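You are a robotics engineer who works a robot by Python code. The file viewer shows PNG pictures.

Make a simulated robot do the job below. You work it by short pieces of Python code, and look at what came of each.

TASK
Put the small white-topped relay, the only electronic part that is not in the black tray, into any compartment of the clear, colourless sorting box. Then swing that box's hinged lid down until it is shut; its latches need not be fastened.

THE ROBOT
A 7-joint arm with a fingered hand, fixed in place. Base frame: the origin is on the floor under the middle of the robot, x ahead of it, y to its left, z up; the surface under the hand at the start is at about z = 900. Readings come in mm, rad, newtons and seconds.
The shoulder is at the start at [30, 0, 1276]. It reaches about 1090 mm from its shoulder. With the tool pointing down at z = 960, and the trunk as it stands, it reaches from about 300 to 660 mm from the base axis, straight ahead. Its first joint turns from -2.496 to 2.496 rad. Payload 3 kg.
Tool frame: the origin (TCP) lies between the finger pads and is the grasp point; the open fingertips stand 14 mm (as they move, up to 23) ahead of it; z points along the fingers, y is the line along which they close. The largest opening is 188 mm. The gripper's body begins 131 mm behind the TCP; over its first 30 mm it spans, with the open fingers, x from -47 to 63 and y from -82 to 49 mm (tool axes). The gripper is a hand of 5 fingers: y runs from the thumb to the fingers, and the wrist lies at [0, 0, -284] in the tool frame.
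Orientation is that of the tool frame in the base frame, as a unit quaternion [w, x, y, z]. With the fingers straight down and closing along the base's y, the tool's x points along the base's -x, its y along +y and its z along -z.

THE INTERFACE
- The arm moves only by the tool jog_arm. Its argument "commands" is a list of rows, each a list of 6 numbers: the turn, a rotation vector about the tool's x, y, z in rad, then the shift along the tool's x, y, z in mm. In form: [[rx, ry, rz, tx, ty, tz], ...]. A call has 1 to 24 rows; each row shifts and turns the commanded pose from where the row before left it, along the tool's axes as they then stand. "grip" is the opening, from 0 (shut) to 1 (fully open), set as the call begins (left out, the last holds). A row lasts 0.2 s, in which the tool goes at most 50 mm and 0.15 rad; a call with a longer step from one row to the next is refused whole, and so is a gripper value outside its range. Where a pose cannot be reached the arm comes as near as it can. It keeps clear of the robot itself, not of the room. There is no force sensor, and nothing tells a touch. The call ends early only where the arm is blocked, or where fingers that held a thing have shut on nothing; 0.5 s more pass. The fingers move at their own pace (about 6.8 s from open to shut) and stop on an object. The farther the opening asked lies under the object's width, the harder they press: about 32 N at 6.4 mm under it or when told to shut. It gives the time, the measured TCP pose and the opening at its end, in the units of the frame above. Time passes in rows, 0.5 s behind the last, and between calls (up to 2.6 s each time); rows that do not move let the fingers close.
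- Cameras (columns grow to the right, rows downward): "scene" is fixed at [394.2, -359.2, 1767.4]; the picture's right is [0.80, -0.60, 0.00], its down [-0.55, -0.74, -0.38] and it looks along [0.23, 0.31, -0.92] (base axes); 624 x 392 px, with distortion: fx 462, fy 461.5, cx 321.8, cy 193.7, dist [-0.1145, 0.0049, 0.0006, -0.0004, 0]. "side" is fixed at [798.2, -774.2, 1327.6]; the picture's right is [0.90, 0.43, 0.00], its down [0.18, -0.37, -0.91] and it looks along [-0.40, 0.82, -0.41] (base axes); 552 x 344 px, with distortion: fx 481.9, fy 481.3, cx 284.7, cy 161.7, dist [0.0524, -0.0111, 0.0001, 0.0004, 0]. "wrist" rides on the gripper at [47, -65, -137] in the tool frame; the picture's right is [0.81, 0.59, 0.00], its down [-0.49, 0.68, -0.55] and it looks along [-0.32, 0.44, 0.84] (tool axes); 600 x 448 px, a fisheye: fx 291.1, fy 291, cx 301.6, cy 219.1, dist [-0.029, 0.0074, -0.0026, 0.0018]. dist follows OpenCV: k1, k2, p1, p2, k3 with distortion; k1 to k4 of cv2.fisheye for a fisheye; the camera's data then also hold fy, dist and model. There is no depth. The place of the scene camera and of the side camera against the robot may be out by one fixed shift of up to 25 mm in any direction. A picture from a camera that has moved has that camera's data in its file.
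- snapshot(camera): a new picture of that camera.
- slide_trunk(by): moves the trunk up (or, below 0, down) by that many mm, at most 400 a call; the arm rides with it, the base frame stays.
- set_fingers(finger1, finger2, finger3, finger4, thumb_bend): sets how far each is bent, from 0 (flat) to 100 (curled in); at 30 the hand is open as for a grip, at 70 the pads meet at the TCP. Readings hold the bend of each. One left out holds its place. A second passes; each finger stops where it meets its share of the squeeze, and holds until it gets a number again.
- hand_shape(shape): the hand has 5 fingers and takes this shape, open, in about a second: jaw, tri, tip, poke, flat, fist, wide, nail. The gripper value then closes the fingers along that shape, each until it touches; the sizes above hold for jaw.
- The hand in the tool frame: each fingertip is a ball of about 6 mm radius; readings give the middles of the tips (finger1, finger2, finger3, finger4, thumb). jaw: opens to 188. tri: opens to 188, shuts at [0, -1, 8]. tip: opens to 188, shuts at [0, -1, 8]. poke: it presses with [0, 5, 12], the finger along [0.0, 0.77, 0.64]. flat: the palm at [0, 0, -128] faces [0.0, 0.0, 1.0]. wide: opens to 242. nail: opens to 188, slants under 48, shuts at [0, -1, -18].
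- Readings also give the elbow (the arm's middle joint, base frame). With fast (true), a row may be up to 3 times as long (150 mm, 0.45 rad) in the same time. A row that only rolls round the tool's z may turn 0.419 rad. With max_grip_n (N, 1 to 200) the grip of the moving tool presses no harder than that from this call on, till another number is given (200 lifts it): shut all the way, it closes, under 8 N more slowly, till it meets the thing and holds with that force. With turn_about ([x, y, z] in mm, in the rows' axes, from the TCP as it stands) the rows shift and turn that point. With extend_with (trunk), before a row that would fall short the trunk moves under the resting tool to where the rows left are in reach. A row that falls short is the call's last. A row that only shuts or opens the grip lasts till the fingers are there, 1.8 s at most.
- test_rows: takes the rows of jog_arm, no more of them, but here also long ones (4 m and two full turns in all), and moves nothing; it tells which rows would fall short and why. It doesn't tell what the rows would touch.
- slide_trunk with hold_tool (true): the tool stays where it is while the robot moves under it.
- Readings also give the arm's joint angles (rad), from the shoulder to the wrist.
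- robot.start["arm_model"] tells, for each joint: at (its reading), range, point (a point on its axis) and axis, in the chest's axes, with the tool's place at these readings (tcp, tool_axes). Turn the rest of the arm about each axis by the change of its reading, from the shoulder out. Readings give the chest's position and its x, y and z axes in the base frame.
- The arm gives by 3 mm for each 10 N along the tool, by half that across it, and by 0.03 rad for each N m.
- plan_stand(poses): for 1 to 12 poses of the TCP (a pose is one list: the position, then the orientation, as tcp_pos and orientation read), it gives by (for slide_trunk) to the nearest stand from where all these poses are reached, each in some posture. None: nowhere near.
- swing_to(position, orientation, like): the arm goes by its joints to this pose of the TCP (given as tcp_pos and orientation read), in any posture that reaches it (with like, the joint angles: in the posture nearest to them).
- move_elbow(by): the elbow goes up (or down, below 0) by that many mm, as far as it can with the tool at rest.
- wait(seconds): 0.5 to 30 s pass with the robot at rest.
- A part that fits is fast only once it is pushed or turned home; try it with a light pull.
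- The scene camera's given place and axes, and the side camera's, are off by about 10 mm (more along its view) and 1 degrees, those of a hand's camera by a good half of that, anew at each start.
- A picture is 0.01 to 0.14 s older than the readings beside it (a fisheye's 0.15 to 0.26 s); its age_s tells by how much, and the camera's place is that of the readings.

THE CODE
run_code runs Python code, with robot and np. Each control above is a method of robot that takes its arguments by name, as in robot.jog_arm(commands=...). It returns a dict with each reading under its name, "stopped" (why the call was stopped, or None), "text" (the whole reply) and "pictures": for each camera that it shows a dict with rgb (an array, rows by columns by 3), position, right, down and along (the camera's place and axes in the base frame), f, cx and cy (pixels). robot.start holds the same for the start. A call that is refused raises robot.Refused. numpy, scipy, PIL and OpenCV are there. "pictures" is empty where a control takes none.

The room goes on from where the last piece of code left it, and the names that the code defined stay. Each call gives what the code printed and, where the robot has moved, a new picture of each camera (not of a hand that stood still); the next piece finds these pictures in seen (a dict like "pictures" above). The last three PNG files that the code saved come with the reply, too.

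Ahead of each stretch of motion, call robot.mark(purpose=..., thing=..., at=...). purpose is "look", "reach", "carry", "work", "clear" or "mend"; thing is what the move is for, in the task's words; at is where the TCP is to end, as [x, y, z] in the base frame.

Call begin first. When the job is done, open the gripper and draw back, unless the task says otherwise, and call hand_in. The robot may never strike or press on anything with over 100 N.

Request:
begin()

```text
The code runs in /workdir/runs/start0.
time: 0.0
tcp_pos: [632.1, 103.8, 1148.9]
orientation: [0.001, 0.0, 1.0, 0.0]
finger_gap: 187.9
shape: jaw
bend: [30.0, 30.0, 30.0, 30.0, 30.0]
fingertips: [[95.4, -31.2, 7.7], [59.0, 80.8, 8.1], [-58.9, 82.3, 7.9], [-94.3, -31.2, 7.8], [-0.1, -100.2, 8.4]]
joint angles: [0.058, 0.414, -0.157, 0.106, 0.101, 0.487, -1.342]
elbow: [442.3, 57.5, 1532.4]
trunk travel left (down, up): [-384.0, 106.0]
chest position: [-0.0, 0.9, 1361.2]
chest axes: [[1.0, -0.0004, 0.0], [0.0004, 1.0, 0.0], [0.0, 0.0, 1.0]]
at 0 s; pictures: scene, wrist, side
```

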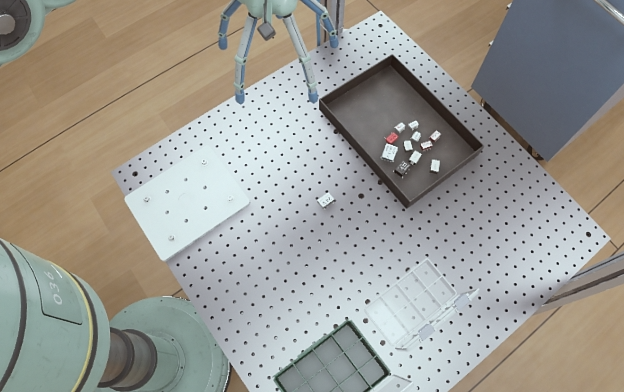

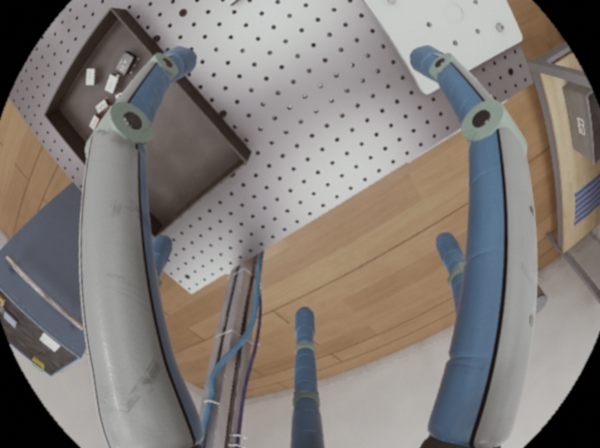

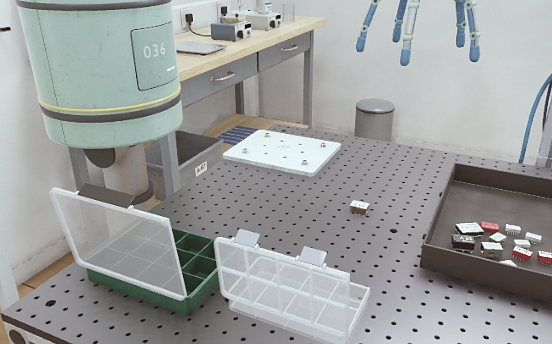

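```python
import numpy as np, cv2
from PIL import Image
s=robot.start
for k,v in s.items():
    if k!='pictures': print(k, v)
for c,p in s['pictures'].items():
    print(c,{k:(v if k!='rgb' else v.shape) for k,v in p.items()})
def crop(p,box,sc,name):
    rgb=p['rgb'] if isinstance(p,dict) else p
    im=Image.fromarray(rgb).crop(box); im=im.resize((im.width*sc,im.height*sc),Image.BICUBIC); im.save(name)
P=s['pictures']
crop(P['scene'],(260,230,500,392),5,'a.png')
crop(P['side'],(190,180,400,344),5,'b.png')
crop(P['scene'],(295,175,355,225),14,'c.png')
```

```text
stopped None
text time: 0.0
tcp_pos: [632.1, 103.8, 1148.9]
orientation: [0.001, 0.0, 1.0, 0.0]
finger_gap: 187.9
shape: jaw
bend: [30.0, 30.0, 30.0, 30.0, 30.0]
fingertips: [[95.4, -31.2, 7.7], [59.0, 80.8, 8.1], [-58.9, 82.3, 7.9], [-94.3, -31.2, 7.8], [-0.1, -100.2, 8.4]]
joint angles: [0.058, 0.414, -0.157, 0.106, 0.101, 0.487, -1.342]
elbow: [442.3, 57.5, 1532.4]
trunk travel left (down, up): [-384.0, 106.0]
chest position: [-0.0, 0.9, 1361.2]
chest axes: [[1.0, -0.0004, 0.0], [0.0004, 1.0, 0.0], [0.0, 0.0, 1.0]]
time 0.0
tcp_pos [632.1, 103.8, 1148.9]
orientation [0.001, 0.0, 1.0, 0.0]
finger_gap 187.9
shape jaw
bend [30.0, 30.0, 30.0, 30.0, 30.0]
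fingertips [[95.4, -31.2, 7.7], [59.0, 80.8, 8.1], [-58.9, 82.3, 7.9], [-94.3, -31.2, 7.8], [-0.1, -100.2, 8.4]]
joint angles [0.058, 0.414, -0.157, 0.106, 0.101, 0.487, -1.342]
elbow [442.3, 57.5, 1532.4]
trunk travel left (down, up) [-384.0, 106.0]
chest position [-0.0, 0.9, 1361.2]
chest axes [[1.0, -0.0004, 0.0], [0.0004, 1.0, 0.0], [0.0, 0.0, 1.0]]
arm_model {'at': [0.05742, 0.41382, -0.15656, 0.10629, 0.10053, 0.48695, -1.34146], 'range': [[-2.46091, 2.46091], [-0.41888, 0.64577], [-0.62832, 0.62832], [-0.29671, 0.64577], [-2.86234, 2.86234], [-0.68068, 0.68068], [-3.00197, 3.00197]], 'point': [[30.0, 0.0, -85.0], [98.9, -4.0, 96.5], [213.2, -1.1, 135.5], [443.4, 59.1, 172.5], [502.1, 72.7, 165.8], [633.0, 103.3, 72.0], [633.0, 103.3, 12.0]], 'axis': [[0.0, 0.0, -1.0], [0.1721, 2.9951, 0.0], [0.6462, -0.0371, -1.8924], [-0.946, 3.866, -0.3989], [0.968, 0.2255, -0.1101], [-0.6807, 2.9218, 0.0002], [-0.0001, 0.0, -1.0]], 'slides': [False, False, False, False, False, False, False], 'tcp': [633.0, 103.3, -211.9], 'tool_axes': [[-1.0, 0.0005, 0.0001], [0.0005, 1.0, 0.0], [-0.0001, 0.0, -1.0]]}
scene {'position': array([ 394.2, -359.2, 1767.4]), 'right': array([ 0.7998, -0.6002,  0.    ]), 'down': array([-0.5547, -0.7392, -0.3821]), 'along': array([ 0.2293,  0.3056, -0.9241]), 'f': 462.0, 'cx': 321.8, 'cy': 193.7, 'fy': 461.5, 'dist': array([-0.1145,  0.0049,  0.0006, -0.0004,  0.    ]), 'model': 'radial', 'age_s': 0.087, 'rgb': (392, 624, 3)}
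wrist {'position': array([ 587.9,   37.2, 1286.5]), 'right': array([-0.8079,  0.5893,  0.0014]), 'down': array([0.4947, 0.677 , 0.545 ]), 'along': array([ 0.3201,  0.441 , -0.8385]), 'f': 291.1, 'cx': 301.6, 'cy': 219.1, 'fy': 291.0, 'dist': array([-0.029 ,  0.0074, -0.0026,  0.0018]), 'model': 'fisheye', 'age_s': 0.187, 'rgb': (448, 600, 3)}
side {'position': array([ 798.2, -774.2, 1327.6]), 'right': array([0.9006, 0.4346, 0.    ]), 'down': array([ 0.18  , -0.3731, -0.9102]), 'along': array([-0.3956,  0.8197, -0.4142]), 'f': 481.9, 'cx': 284.7, 'cy': 161.7, 'fy': 481.3, 'dist': array([ 0.0524, -0.0111,  0.0001,  0.0004,  0.    ]), 'model': 'radial', 'age_s': 0.106, 'rgb': (344, 552, 3)}
at 0 s; pictures: a.png, b.png, c.png
```

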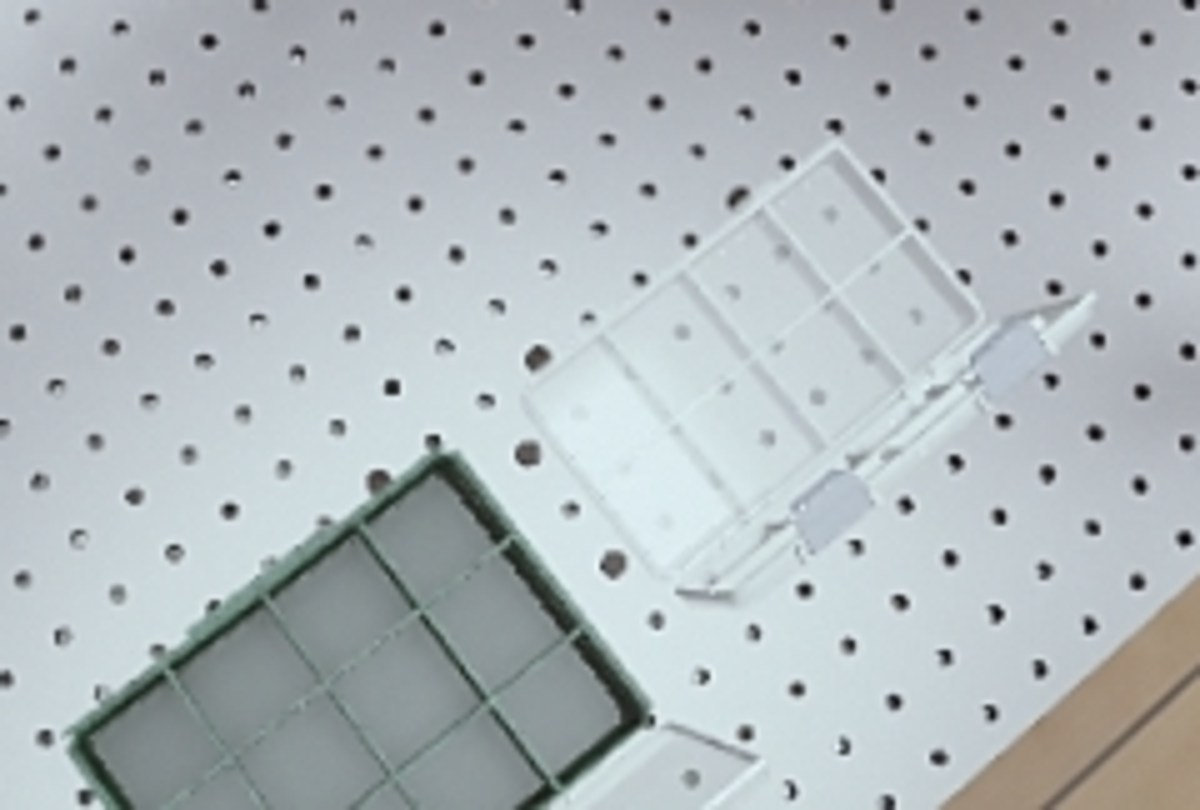

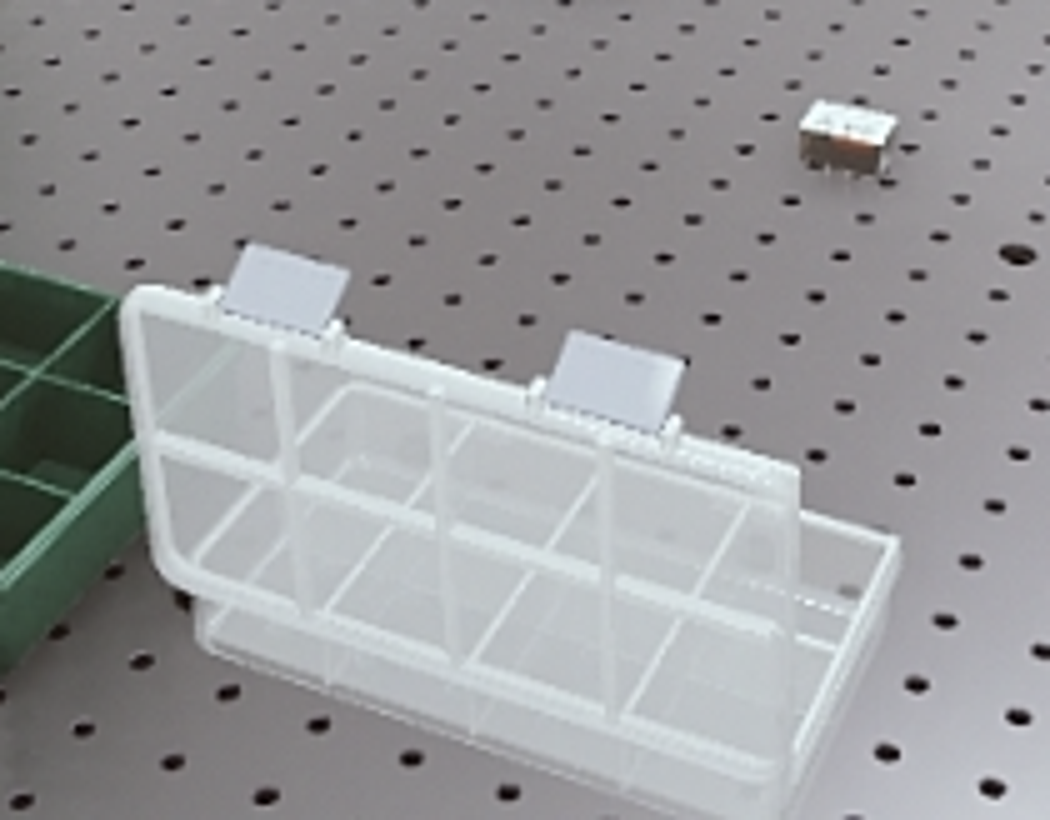

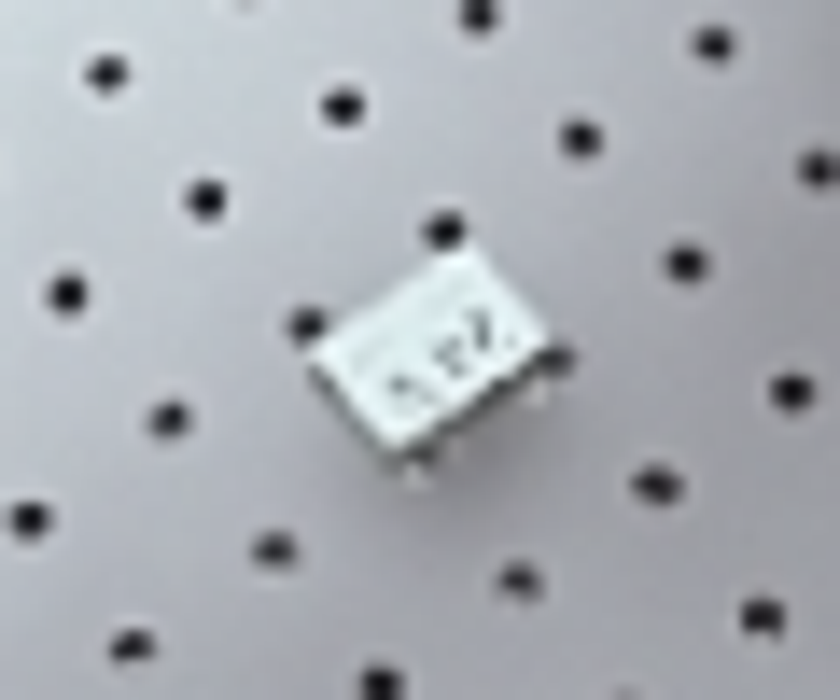

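```python
from scipy.spatial.transform import Rotation as Rot
from scipy.optimize import least_squares
def camR(p): 
    R=np.array([p['right'],p['down'],p['along']],float)
    U,_,Vt=np.linalg.svd(R); return U@Vt
def K(p): return np.array([[p['f'],0,p['cx']],[0,p['fy'],p['cy']],[0,0,1.]])
def proj(p,X):
    X=np.atleast_2d(np.array(X,float)); Xc=(X-p['position'])@camR(p).T
    if p['model']=='fisheye':
        r=np.hypot(Xc[:,0],Xc[:,1]); th=np.arctan2(r,Xc[:,2]); k=p['dist']
        td=th*(1+k[0]*th**2+k[1]*th**4+k[2]*th**6+k[3]*th**8)
        sc=td/np.maximum(r,1e-9)
        return np.c_[p['f']*Xc[:,0]*sc+p['cx'],p['fy']*Xc[:,1]*sc+p['cy']]
    return cv2.projectPoints(Xc,np.zeros(3),np.zeros(3),K(p),np.array(p['dist']))[0].reshape(-1,2)
def rays(p,uv):
    uv=np.array(uv,float).reshape(-1,1,2)
    if p['model']=='fisheye':
        xy=(uv.reshape(-1,2)-[p['cx'],p['cy']])/[p['f'],p['fy']]; td=np.linalg.norm(xy,axis=1); th=td.copy(); k=p['dist']
        for i in range(20): th=td/(1+k[0]*th**2+k[1]*th**4+k[2]*th**6+k[3]*th**8)
        d=np.c_[xy/np.maximum(td,1e-9)[:,None]*np.sin(th)[:,None],np.cos(th)]
    else:
        n=cv2.undistortPointsIter(uv,K(p),np.array(p['dist']),None,None,(3,50,1e-9)).reshape(-1,2); d=np.c_[n,np.ones(len(n))]
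    d=d@camR(p); return d/np.linalg.norm(d,axis=1)[:,None]
def onz(p,uv,z):
    d=rays(p,uv); t=(z-p['position'][2])/d[:,2]; return p['position']+d*t[:,None]
def tri(ps,uvs):
    A=np.zeros((3,3));b=np.zeros(3);L=[]
    for p,uv in zip(ps,uvs):
        d=rays(p,uv)[0];M=np.eye(3)-np.outer(d,d);A+=M;b+=M@p['position'];L.append((M,p['position']))
    X=np.linalg.solve(A,b); return X,[np.linalg.norm(M@(X-o)) for M,o in L]
def Rq(q): return Rot.from_quat([q[1],q[2],q[3],q[0]]).as_matrix()
def tips(r): return np.array(r['fingertips'])@Rq(r['orientation']).T+np.array(r['tcp_pos'])
def avg(cam,n=8):
    ps=[robot.snapshot(camera=cam)['pictures'][cam] for i in range(n)]
    p=dict(ps[-1]); p['rgb']=np.mean([q['rgb'].astype(float) for q in ps],0).round().astype(np.uint8)
    print(cam,np.std(ps[0]['rgb'].astype(float)-ps[1]['rgb']))
    return p
A0={c:avg(c) for c in ['scene','side','wrist']}
np.set_printoptions(precision=2,suppress=True,linewidth=160)
T=tips(s);print(T)
for c in A0:
    p=A0[c]; uv=proj(p,T); print(c,uv)
    im=cv2.resize(p['rgb'],None,fx=3,fy=3,interpolation=cv2.INTER_CUBIC)
    for u in uv: cv2.circle(im,tuple(int(x) for x in (u+.5)*3),4,(255,0,0),1)
    Image.fromarray(im).save(c+'.png')
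```

```text
scene 1.1027281441362224
side 1.1202158163366718
wrist 1.1387788502506893
[[ 536.72   72.6  1141.01]
 [ 573.12  184.6  1140.68]
 [ 691.02  186.1  1141.12]
 [ 726.42   72.6  1141.29]
 [ 632.22    3.6  1140.5 ]]
scene [[232.45  96.05]
 [216.13  43.06]
 [271.76  11.22]
 [325.58  40.8 ]
 [304.91  94.73]]
side [[358.    55.04]
 [393.61  45.79]
 [456.8   50.39]
 [469.29  64.95]
 [401.69  68.92]]
wrist [[423.93  60.06]
 [444.59 237.96]
 [306.97 311.34]
 [167.14 238.77]
 [190.56  59.23]]
at 0 s; pictures: scene.png, side.png, wrist.png
```

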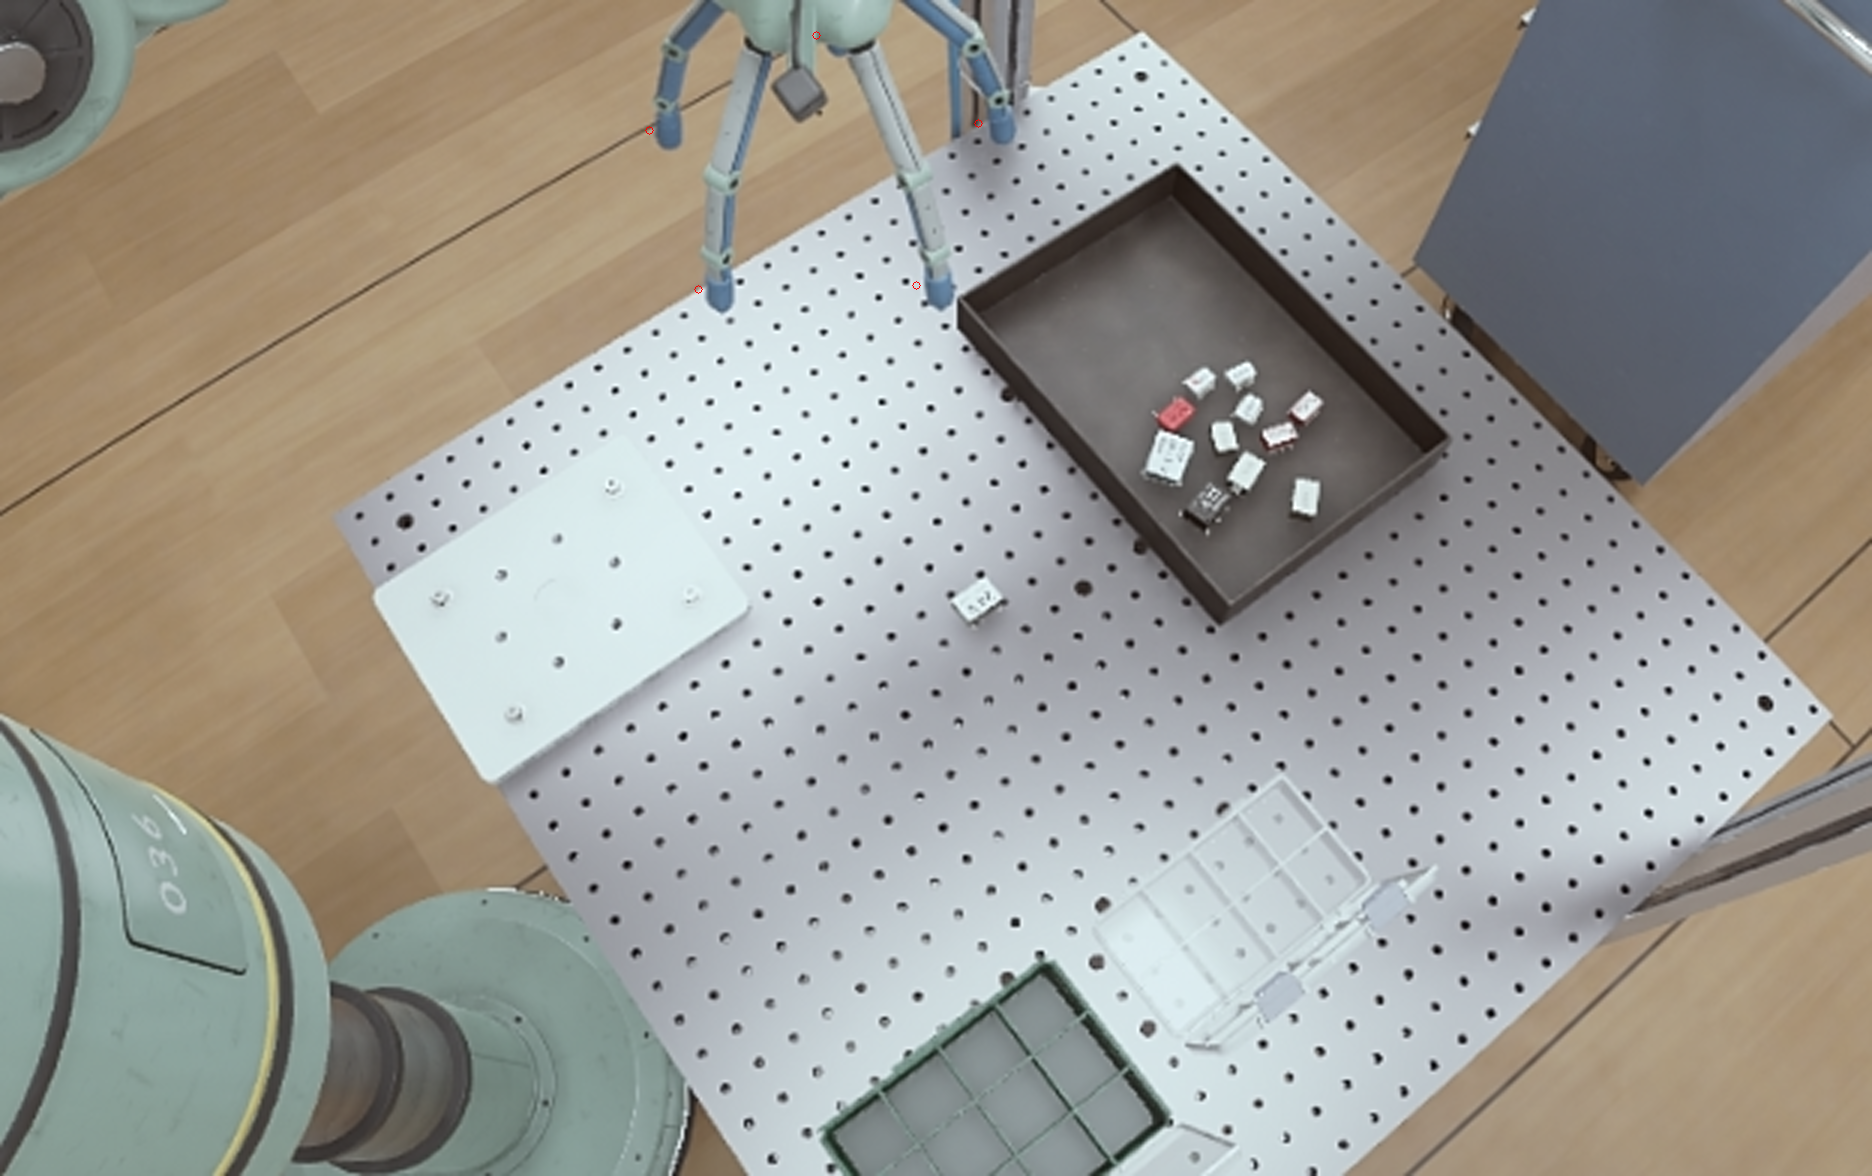

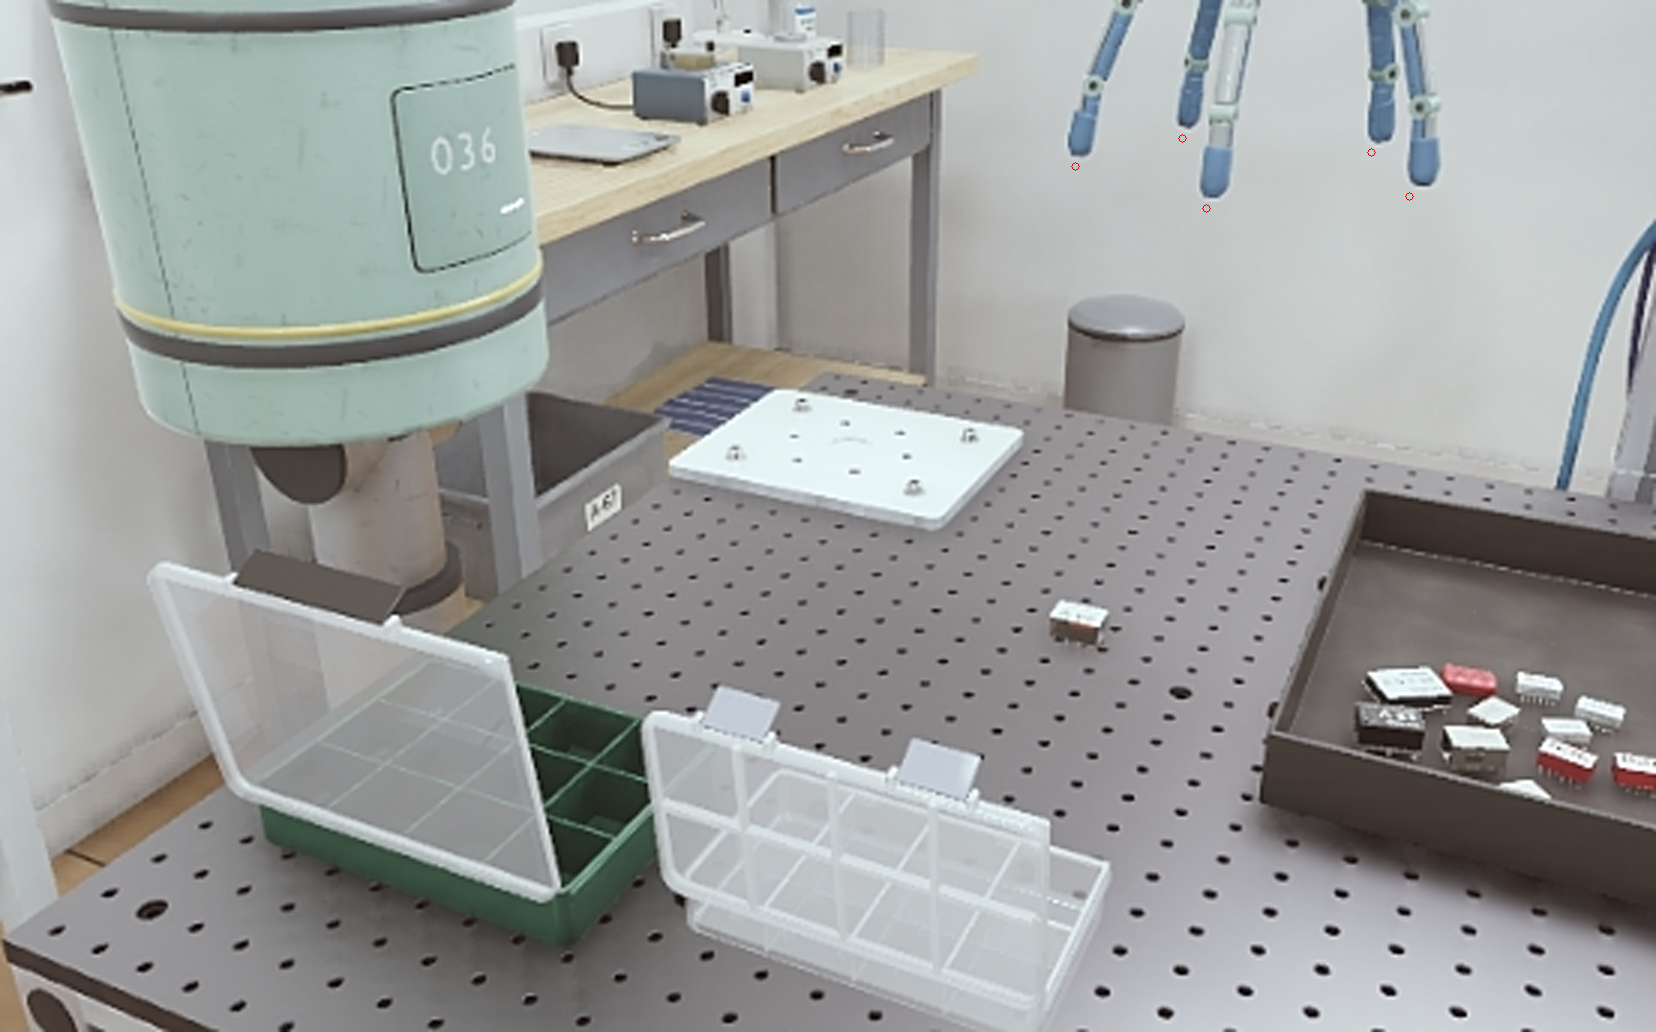

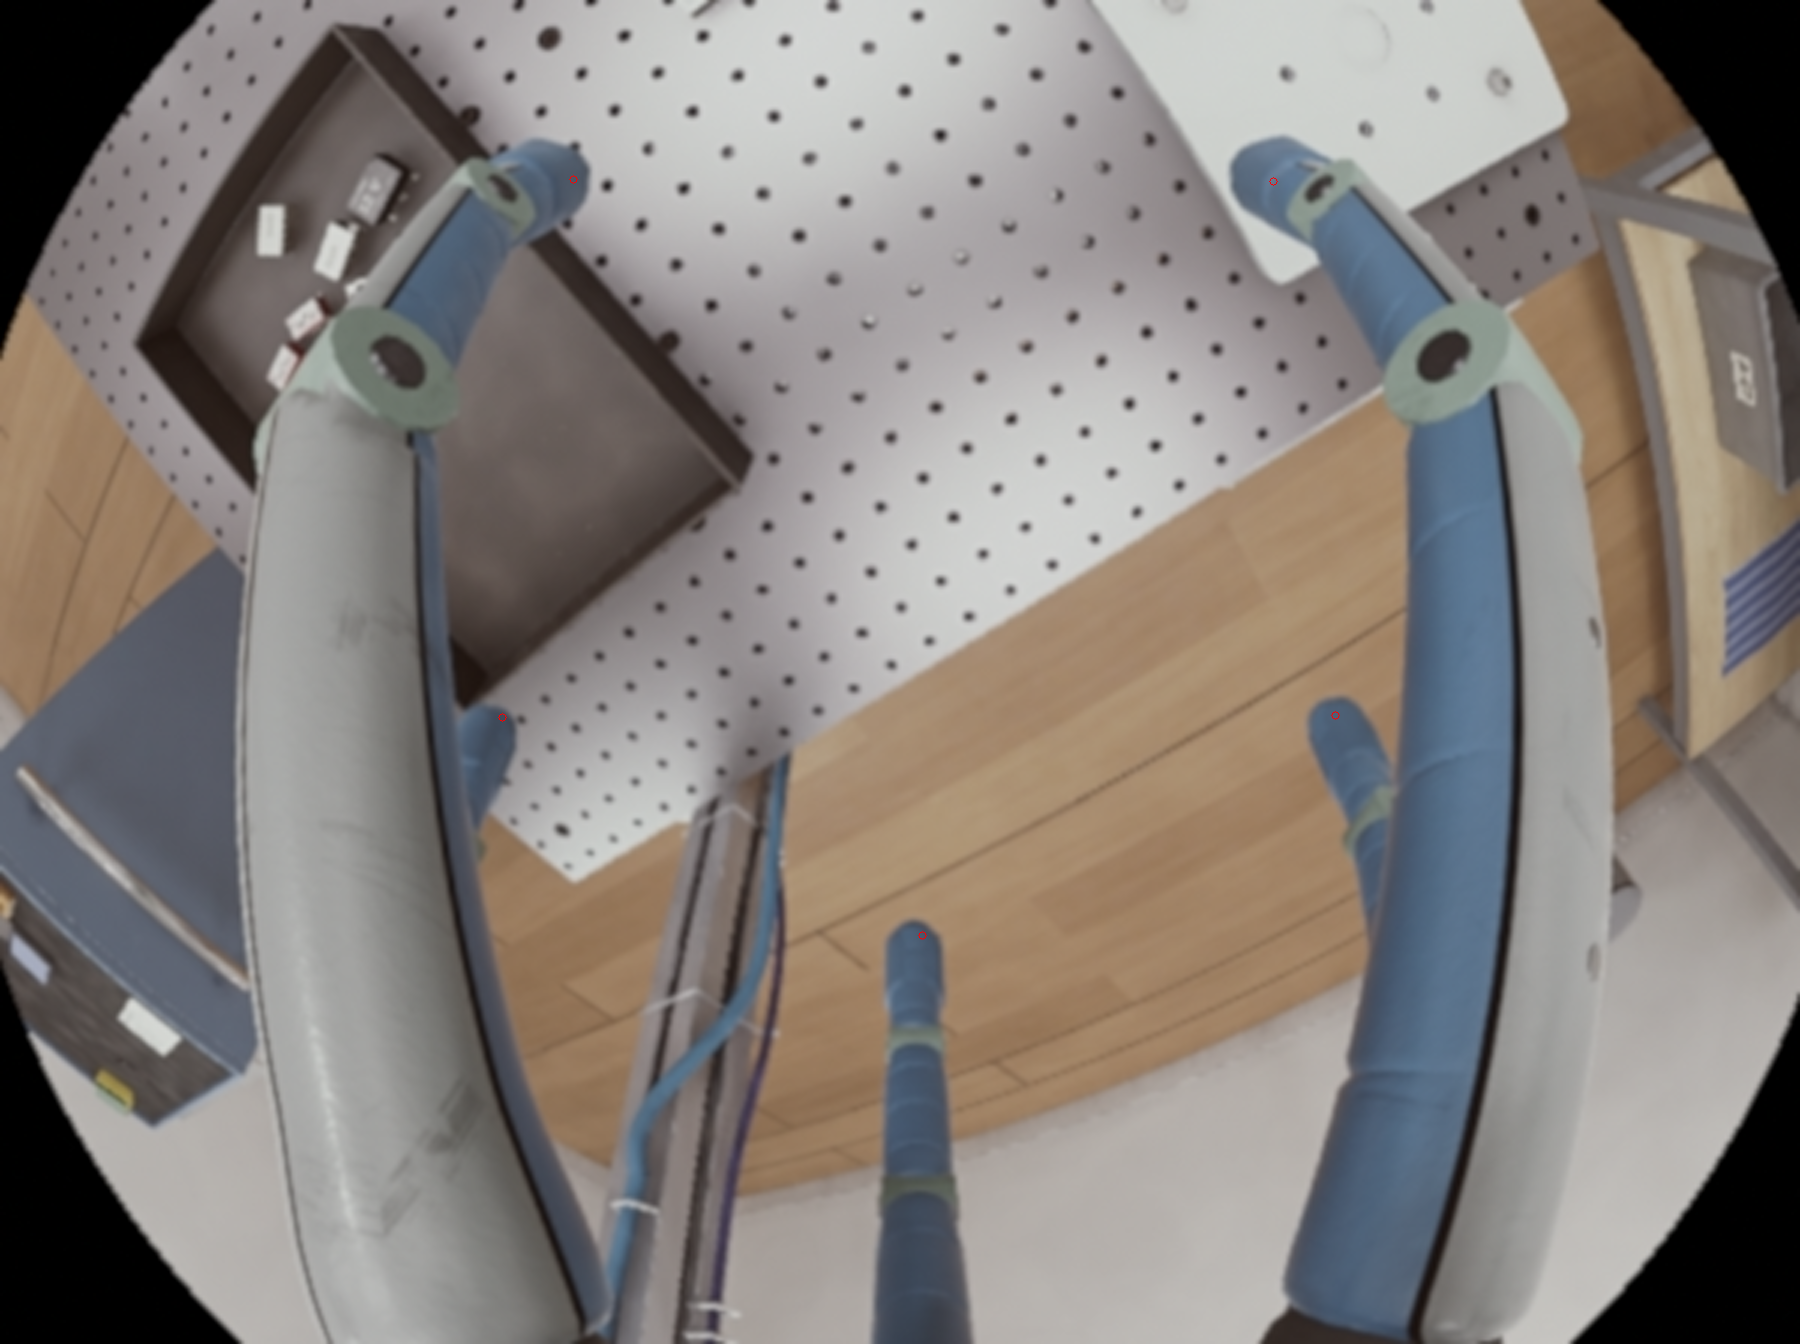

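```python
from scipy import ndimage as ndi
def holes(p,thr=0.72,k=11):
    g=p['rgb'].astype(float).mean(2)
    bg=cv2.medianBlur(g.astype(np.uint8),k).astype(float)
    r=g/np.maximum(bg,1)
    lab,n=ndi.label((r<thr)&(bg>85))
    out=[]
    for i,sl in enumerate(ndi.find_objects(lab)):
        m=lab==i+1; a=m.sum()
        h=sl[0].stop-sl[0].start; w=sl[1].stop-sl[1].start
        if a<2 or h>k or w>k: continue
        md=ndi.binary_dilation(m,iterations=1)
        ring=ndi.binary_dilation(m,iterations=4)&~ndi.binary_dilation(m,iterations=2)
        if g[ring].std()>9: continue
        wt=np.clip(1-r,0,None)*md
        cy,cx=ndi.center_of_mass(wt); out.append((cx,cy,a,r[m].min()))
    return np.array(out)
H0={c:holes(A0[c]) for c in A0}
import matplotlib; 
```

```text
Traceback (most recent call last):
  File "code3", line 20, in <module>
    import matplotlib;
    ^^^^^^^^^^^^^^^^^
ModuleNotFoundError: No module named 'matplotlib'
at 0 s; pictures: none, as the robot has not moved
```

```python
def ortho(p,x0,x1,y0,y1,z,sc):
    xs=np.arange(x0,x1,1/sc); ys=np.arange(y1,y0,-1/sc)
    X,Y=np.meshgrid(xs,ys); uv=proj(p,np.c_[X.ravel(),Y.ravel(),np.full(X.size,z)]).reshape(*X.shape,2).astype(np.float32)
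    return cv2.remap(p['rgb'],uv[...,0],uv[...,1],cv2.INTER_CUBIC)
for c in A0:
    im=ortho(A0[c],150,1050,-550,300,900,1.2)
    W=onz(A0[c],H0[c][:,:2],900)
    for w in W: cv2.circle(im,(int((w[0]-150)*1.2),int((300-w[1])*1.2)),6,(255,0,0),1)
    Image.fromarray(im).save(c+'.png'); print(c,len(W))
for c,uv in [('scene',(1083,588)),('side',(1180,692)),('wrist',(549,38))]:
    print(c,onz(A0[c],np.array(uv)/3-.5,900))
```

```text
scene 544
side 293
wrist 223
scene [[ 669.91 -122.68  900.  ]]
side [[665.34 -94.08 900.  ]]
wrist [[ 670.73 -113.64  900.  ]]
at 0 s; pictures: scene.png, side.png, wrist.png
```

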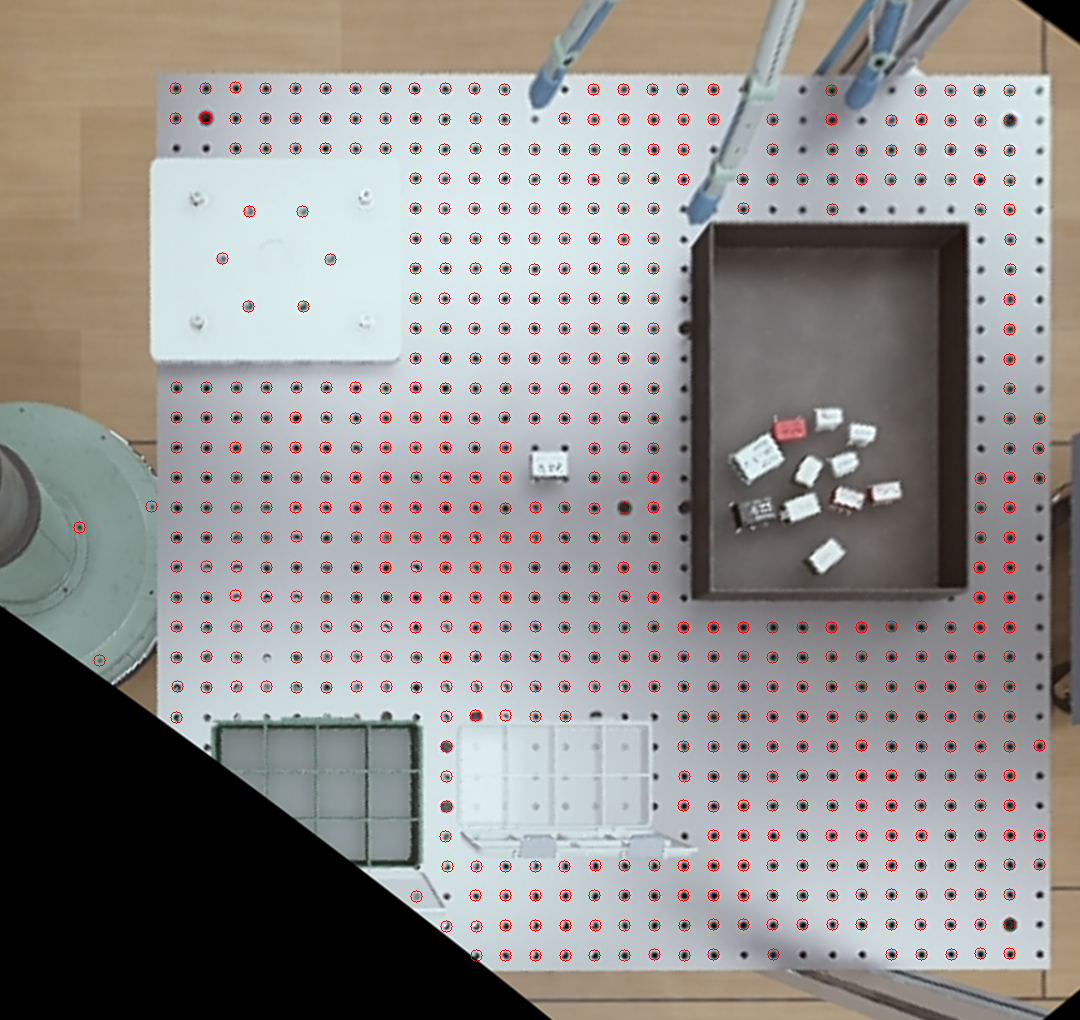

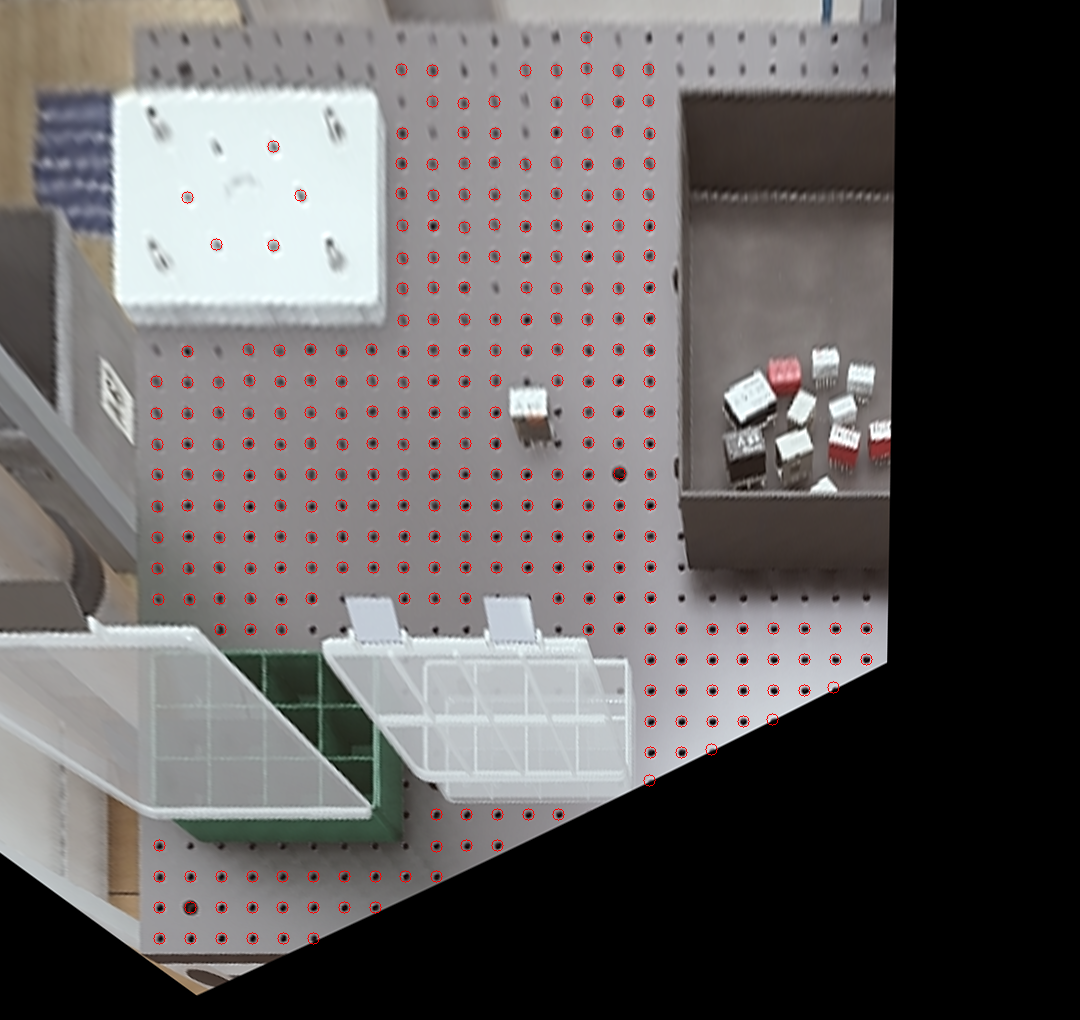

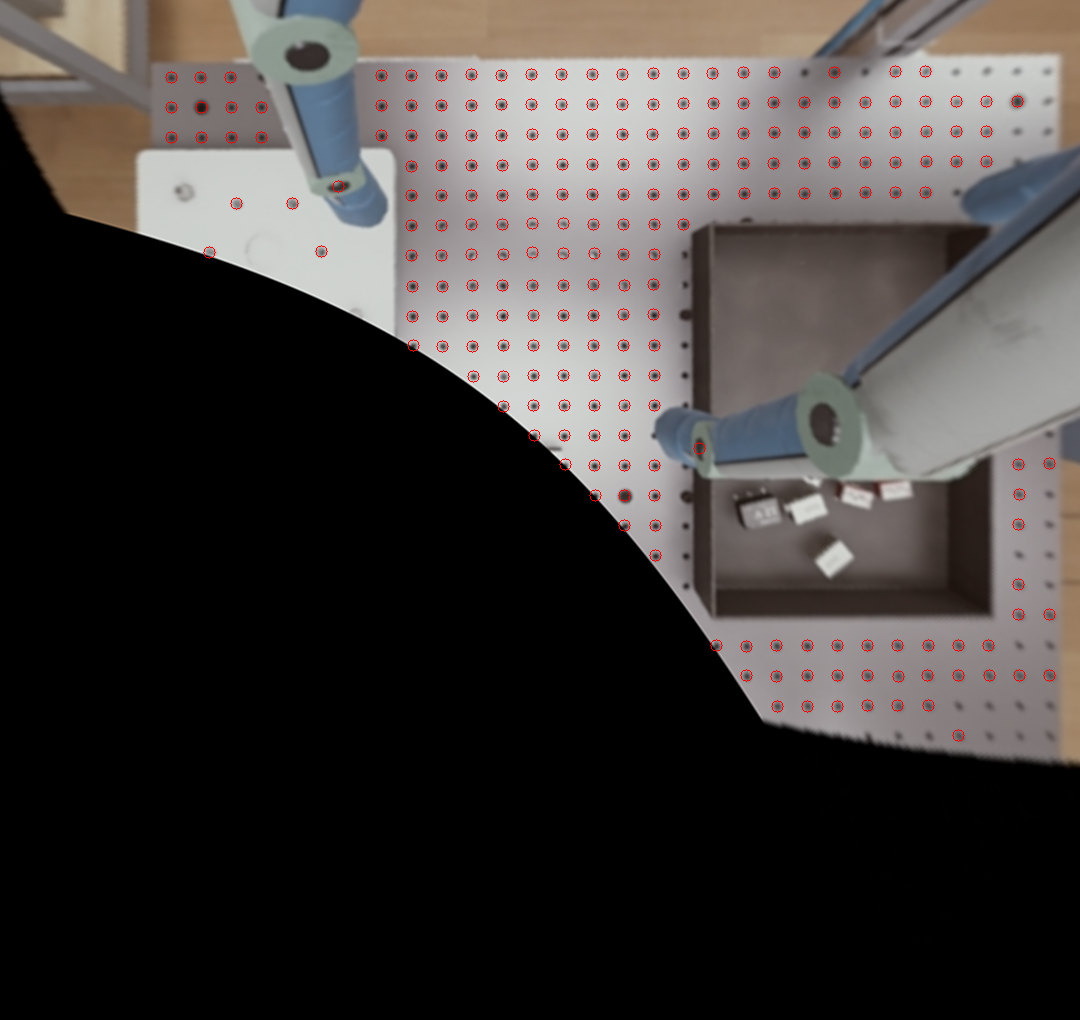

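```python
def mod(p,x):
    q=dict(p); R=camR(p)@Rot.from_rotvec(x[:3]).as_matrix().T
    q['right'],q['down'],q['along']=R; q['position']=np.array(p['position'])+x[3:6]; return q
O=np.array([670.,-113,900])
def gridfit(p,H,ref=None,O=O,rs=(60,120,200,300,450,700,700)):
    x=np.zeros(6)
    if ref is not None: x[3:]=O-onz(p,ref,O[2])[0]
    for rad in rs:
        W=onz(mod(p,x),H[:,:2],O[2])-O; ij=np.round(W[:,:2]/25); e=np.linalg.norm(W[:,:2]-ij*25,axis=1)
        m=(np.linalg.norm(W,axis=1)<rad)&(e<(6 if rad<600 else 2.0))&(ij[:,0]>=-15)&(ij[:,0]<=14)
        G=np.c_[ij[m]*25,np.zeros(m.sum())]
        f=lambda x:np.r_[(proj(mod(p,x),G+O)-H[m,:2]).ravel(),x[:3]*5,x[3:]/200]
        r=least_squares(f,x,loss='soft_l1',f_scale=.3,x_scale=[.01]*3+[10]*3); x=r.x
    print(m.sum(),'rms',np.sqrt(np.mean(r.fun[:-6]**2)),np.degrees(x[:3]),x[3:])
    return mod(p,x),G,H[m,:2]
C={};GD={}
for c,uv in [('scene',(1083,588)),('side',(1180,692)),('wrist',(549,38))]:
    C[c],G,U=gridfit(A0[c],H0[c],np.array(uv)/3-.5); GD[c]=(G,U)
def overlay(p,box,sc,name,pts=None,lines=None,balls=None,rgb=None):
    rgb=p['rgb'] if rgb is None else rgb
    im=np.array(Image.fromarray(rgb).crop(box).resize(((box[2]-box[0])*sc,(box[3]-box[1])*sc),Image.BICUBIC))
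    f=lambda X:((proj(p,X)+.5-box[:2])*sc)
    if pts is not None:
        for u in f(pts): cv2.circle(im,(int(u[0]),int(u[1])),3,(255,0,0),1)
    for L in lines or []:
        L=np.array(L,float); L=np.concatenate([np.linspace(a,b,8) for a,b in zip(L[:-1],L[1:])])
        cv2.polylines(im,[f(L).astype(np.int32)],False,(255,0,0),1,cv2.LINE_AA)
    for b in (balls if balls is not None else []):
        d=b-p['position']; d/=np.linalg.norm(d); e1=np.cross(d,[.3,.2,1]); e1/=np.linalg.norm(e1); e2=np.cross(d,e1)
        t=np.linspace(0,6.29,30)[:,None]; cv2.polylines(im,[f(b+6*(np.cos(t)*e1+np.sin(t)*e2)).astype(np.int32)],False,(255,0,0),1,cv2.LINE_AA)
    Image.fromarray(im).save(name)
overlay(C['scene'],(205,20,350,115),9,'a.png',T,balls=T)
overlay(C['side'],(345,10,495,85),9,'b.png',T,balls=T)
overlay(C['wrist'],(130,20,490,350),4,'c.png',T,balls=T)
```

```text
535 rms 0.10450056042074458 [-0.13 -0.49 -0.1 ] [-9.61 11.14  3.11]
284 rms 0.09564852489137203 [-0.23 -0.   -0.12] [-0.97  1.36 -8.66]
217 rms 0.21344809603871923 [-0.08  0.23 -0.34] [ 2.2   0.57 -1.72]
at 0 s; pictures: a.png, b.png, c.png
```

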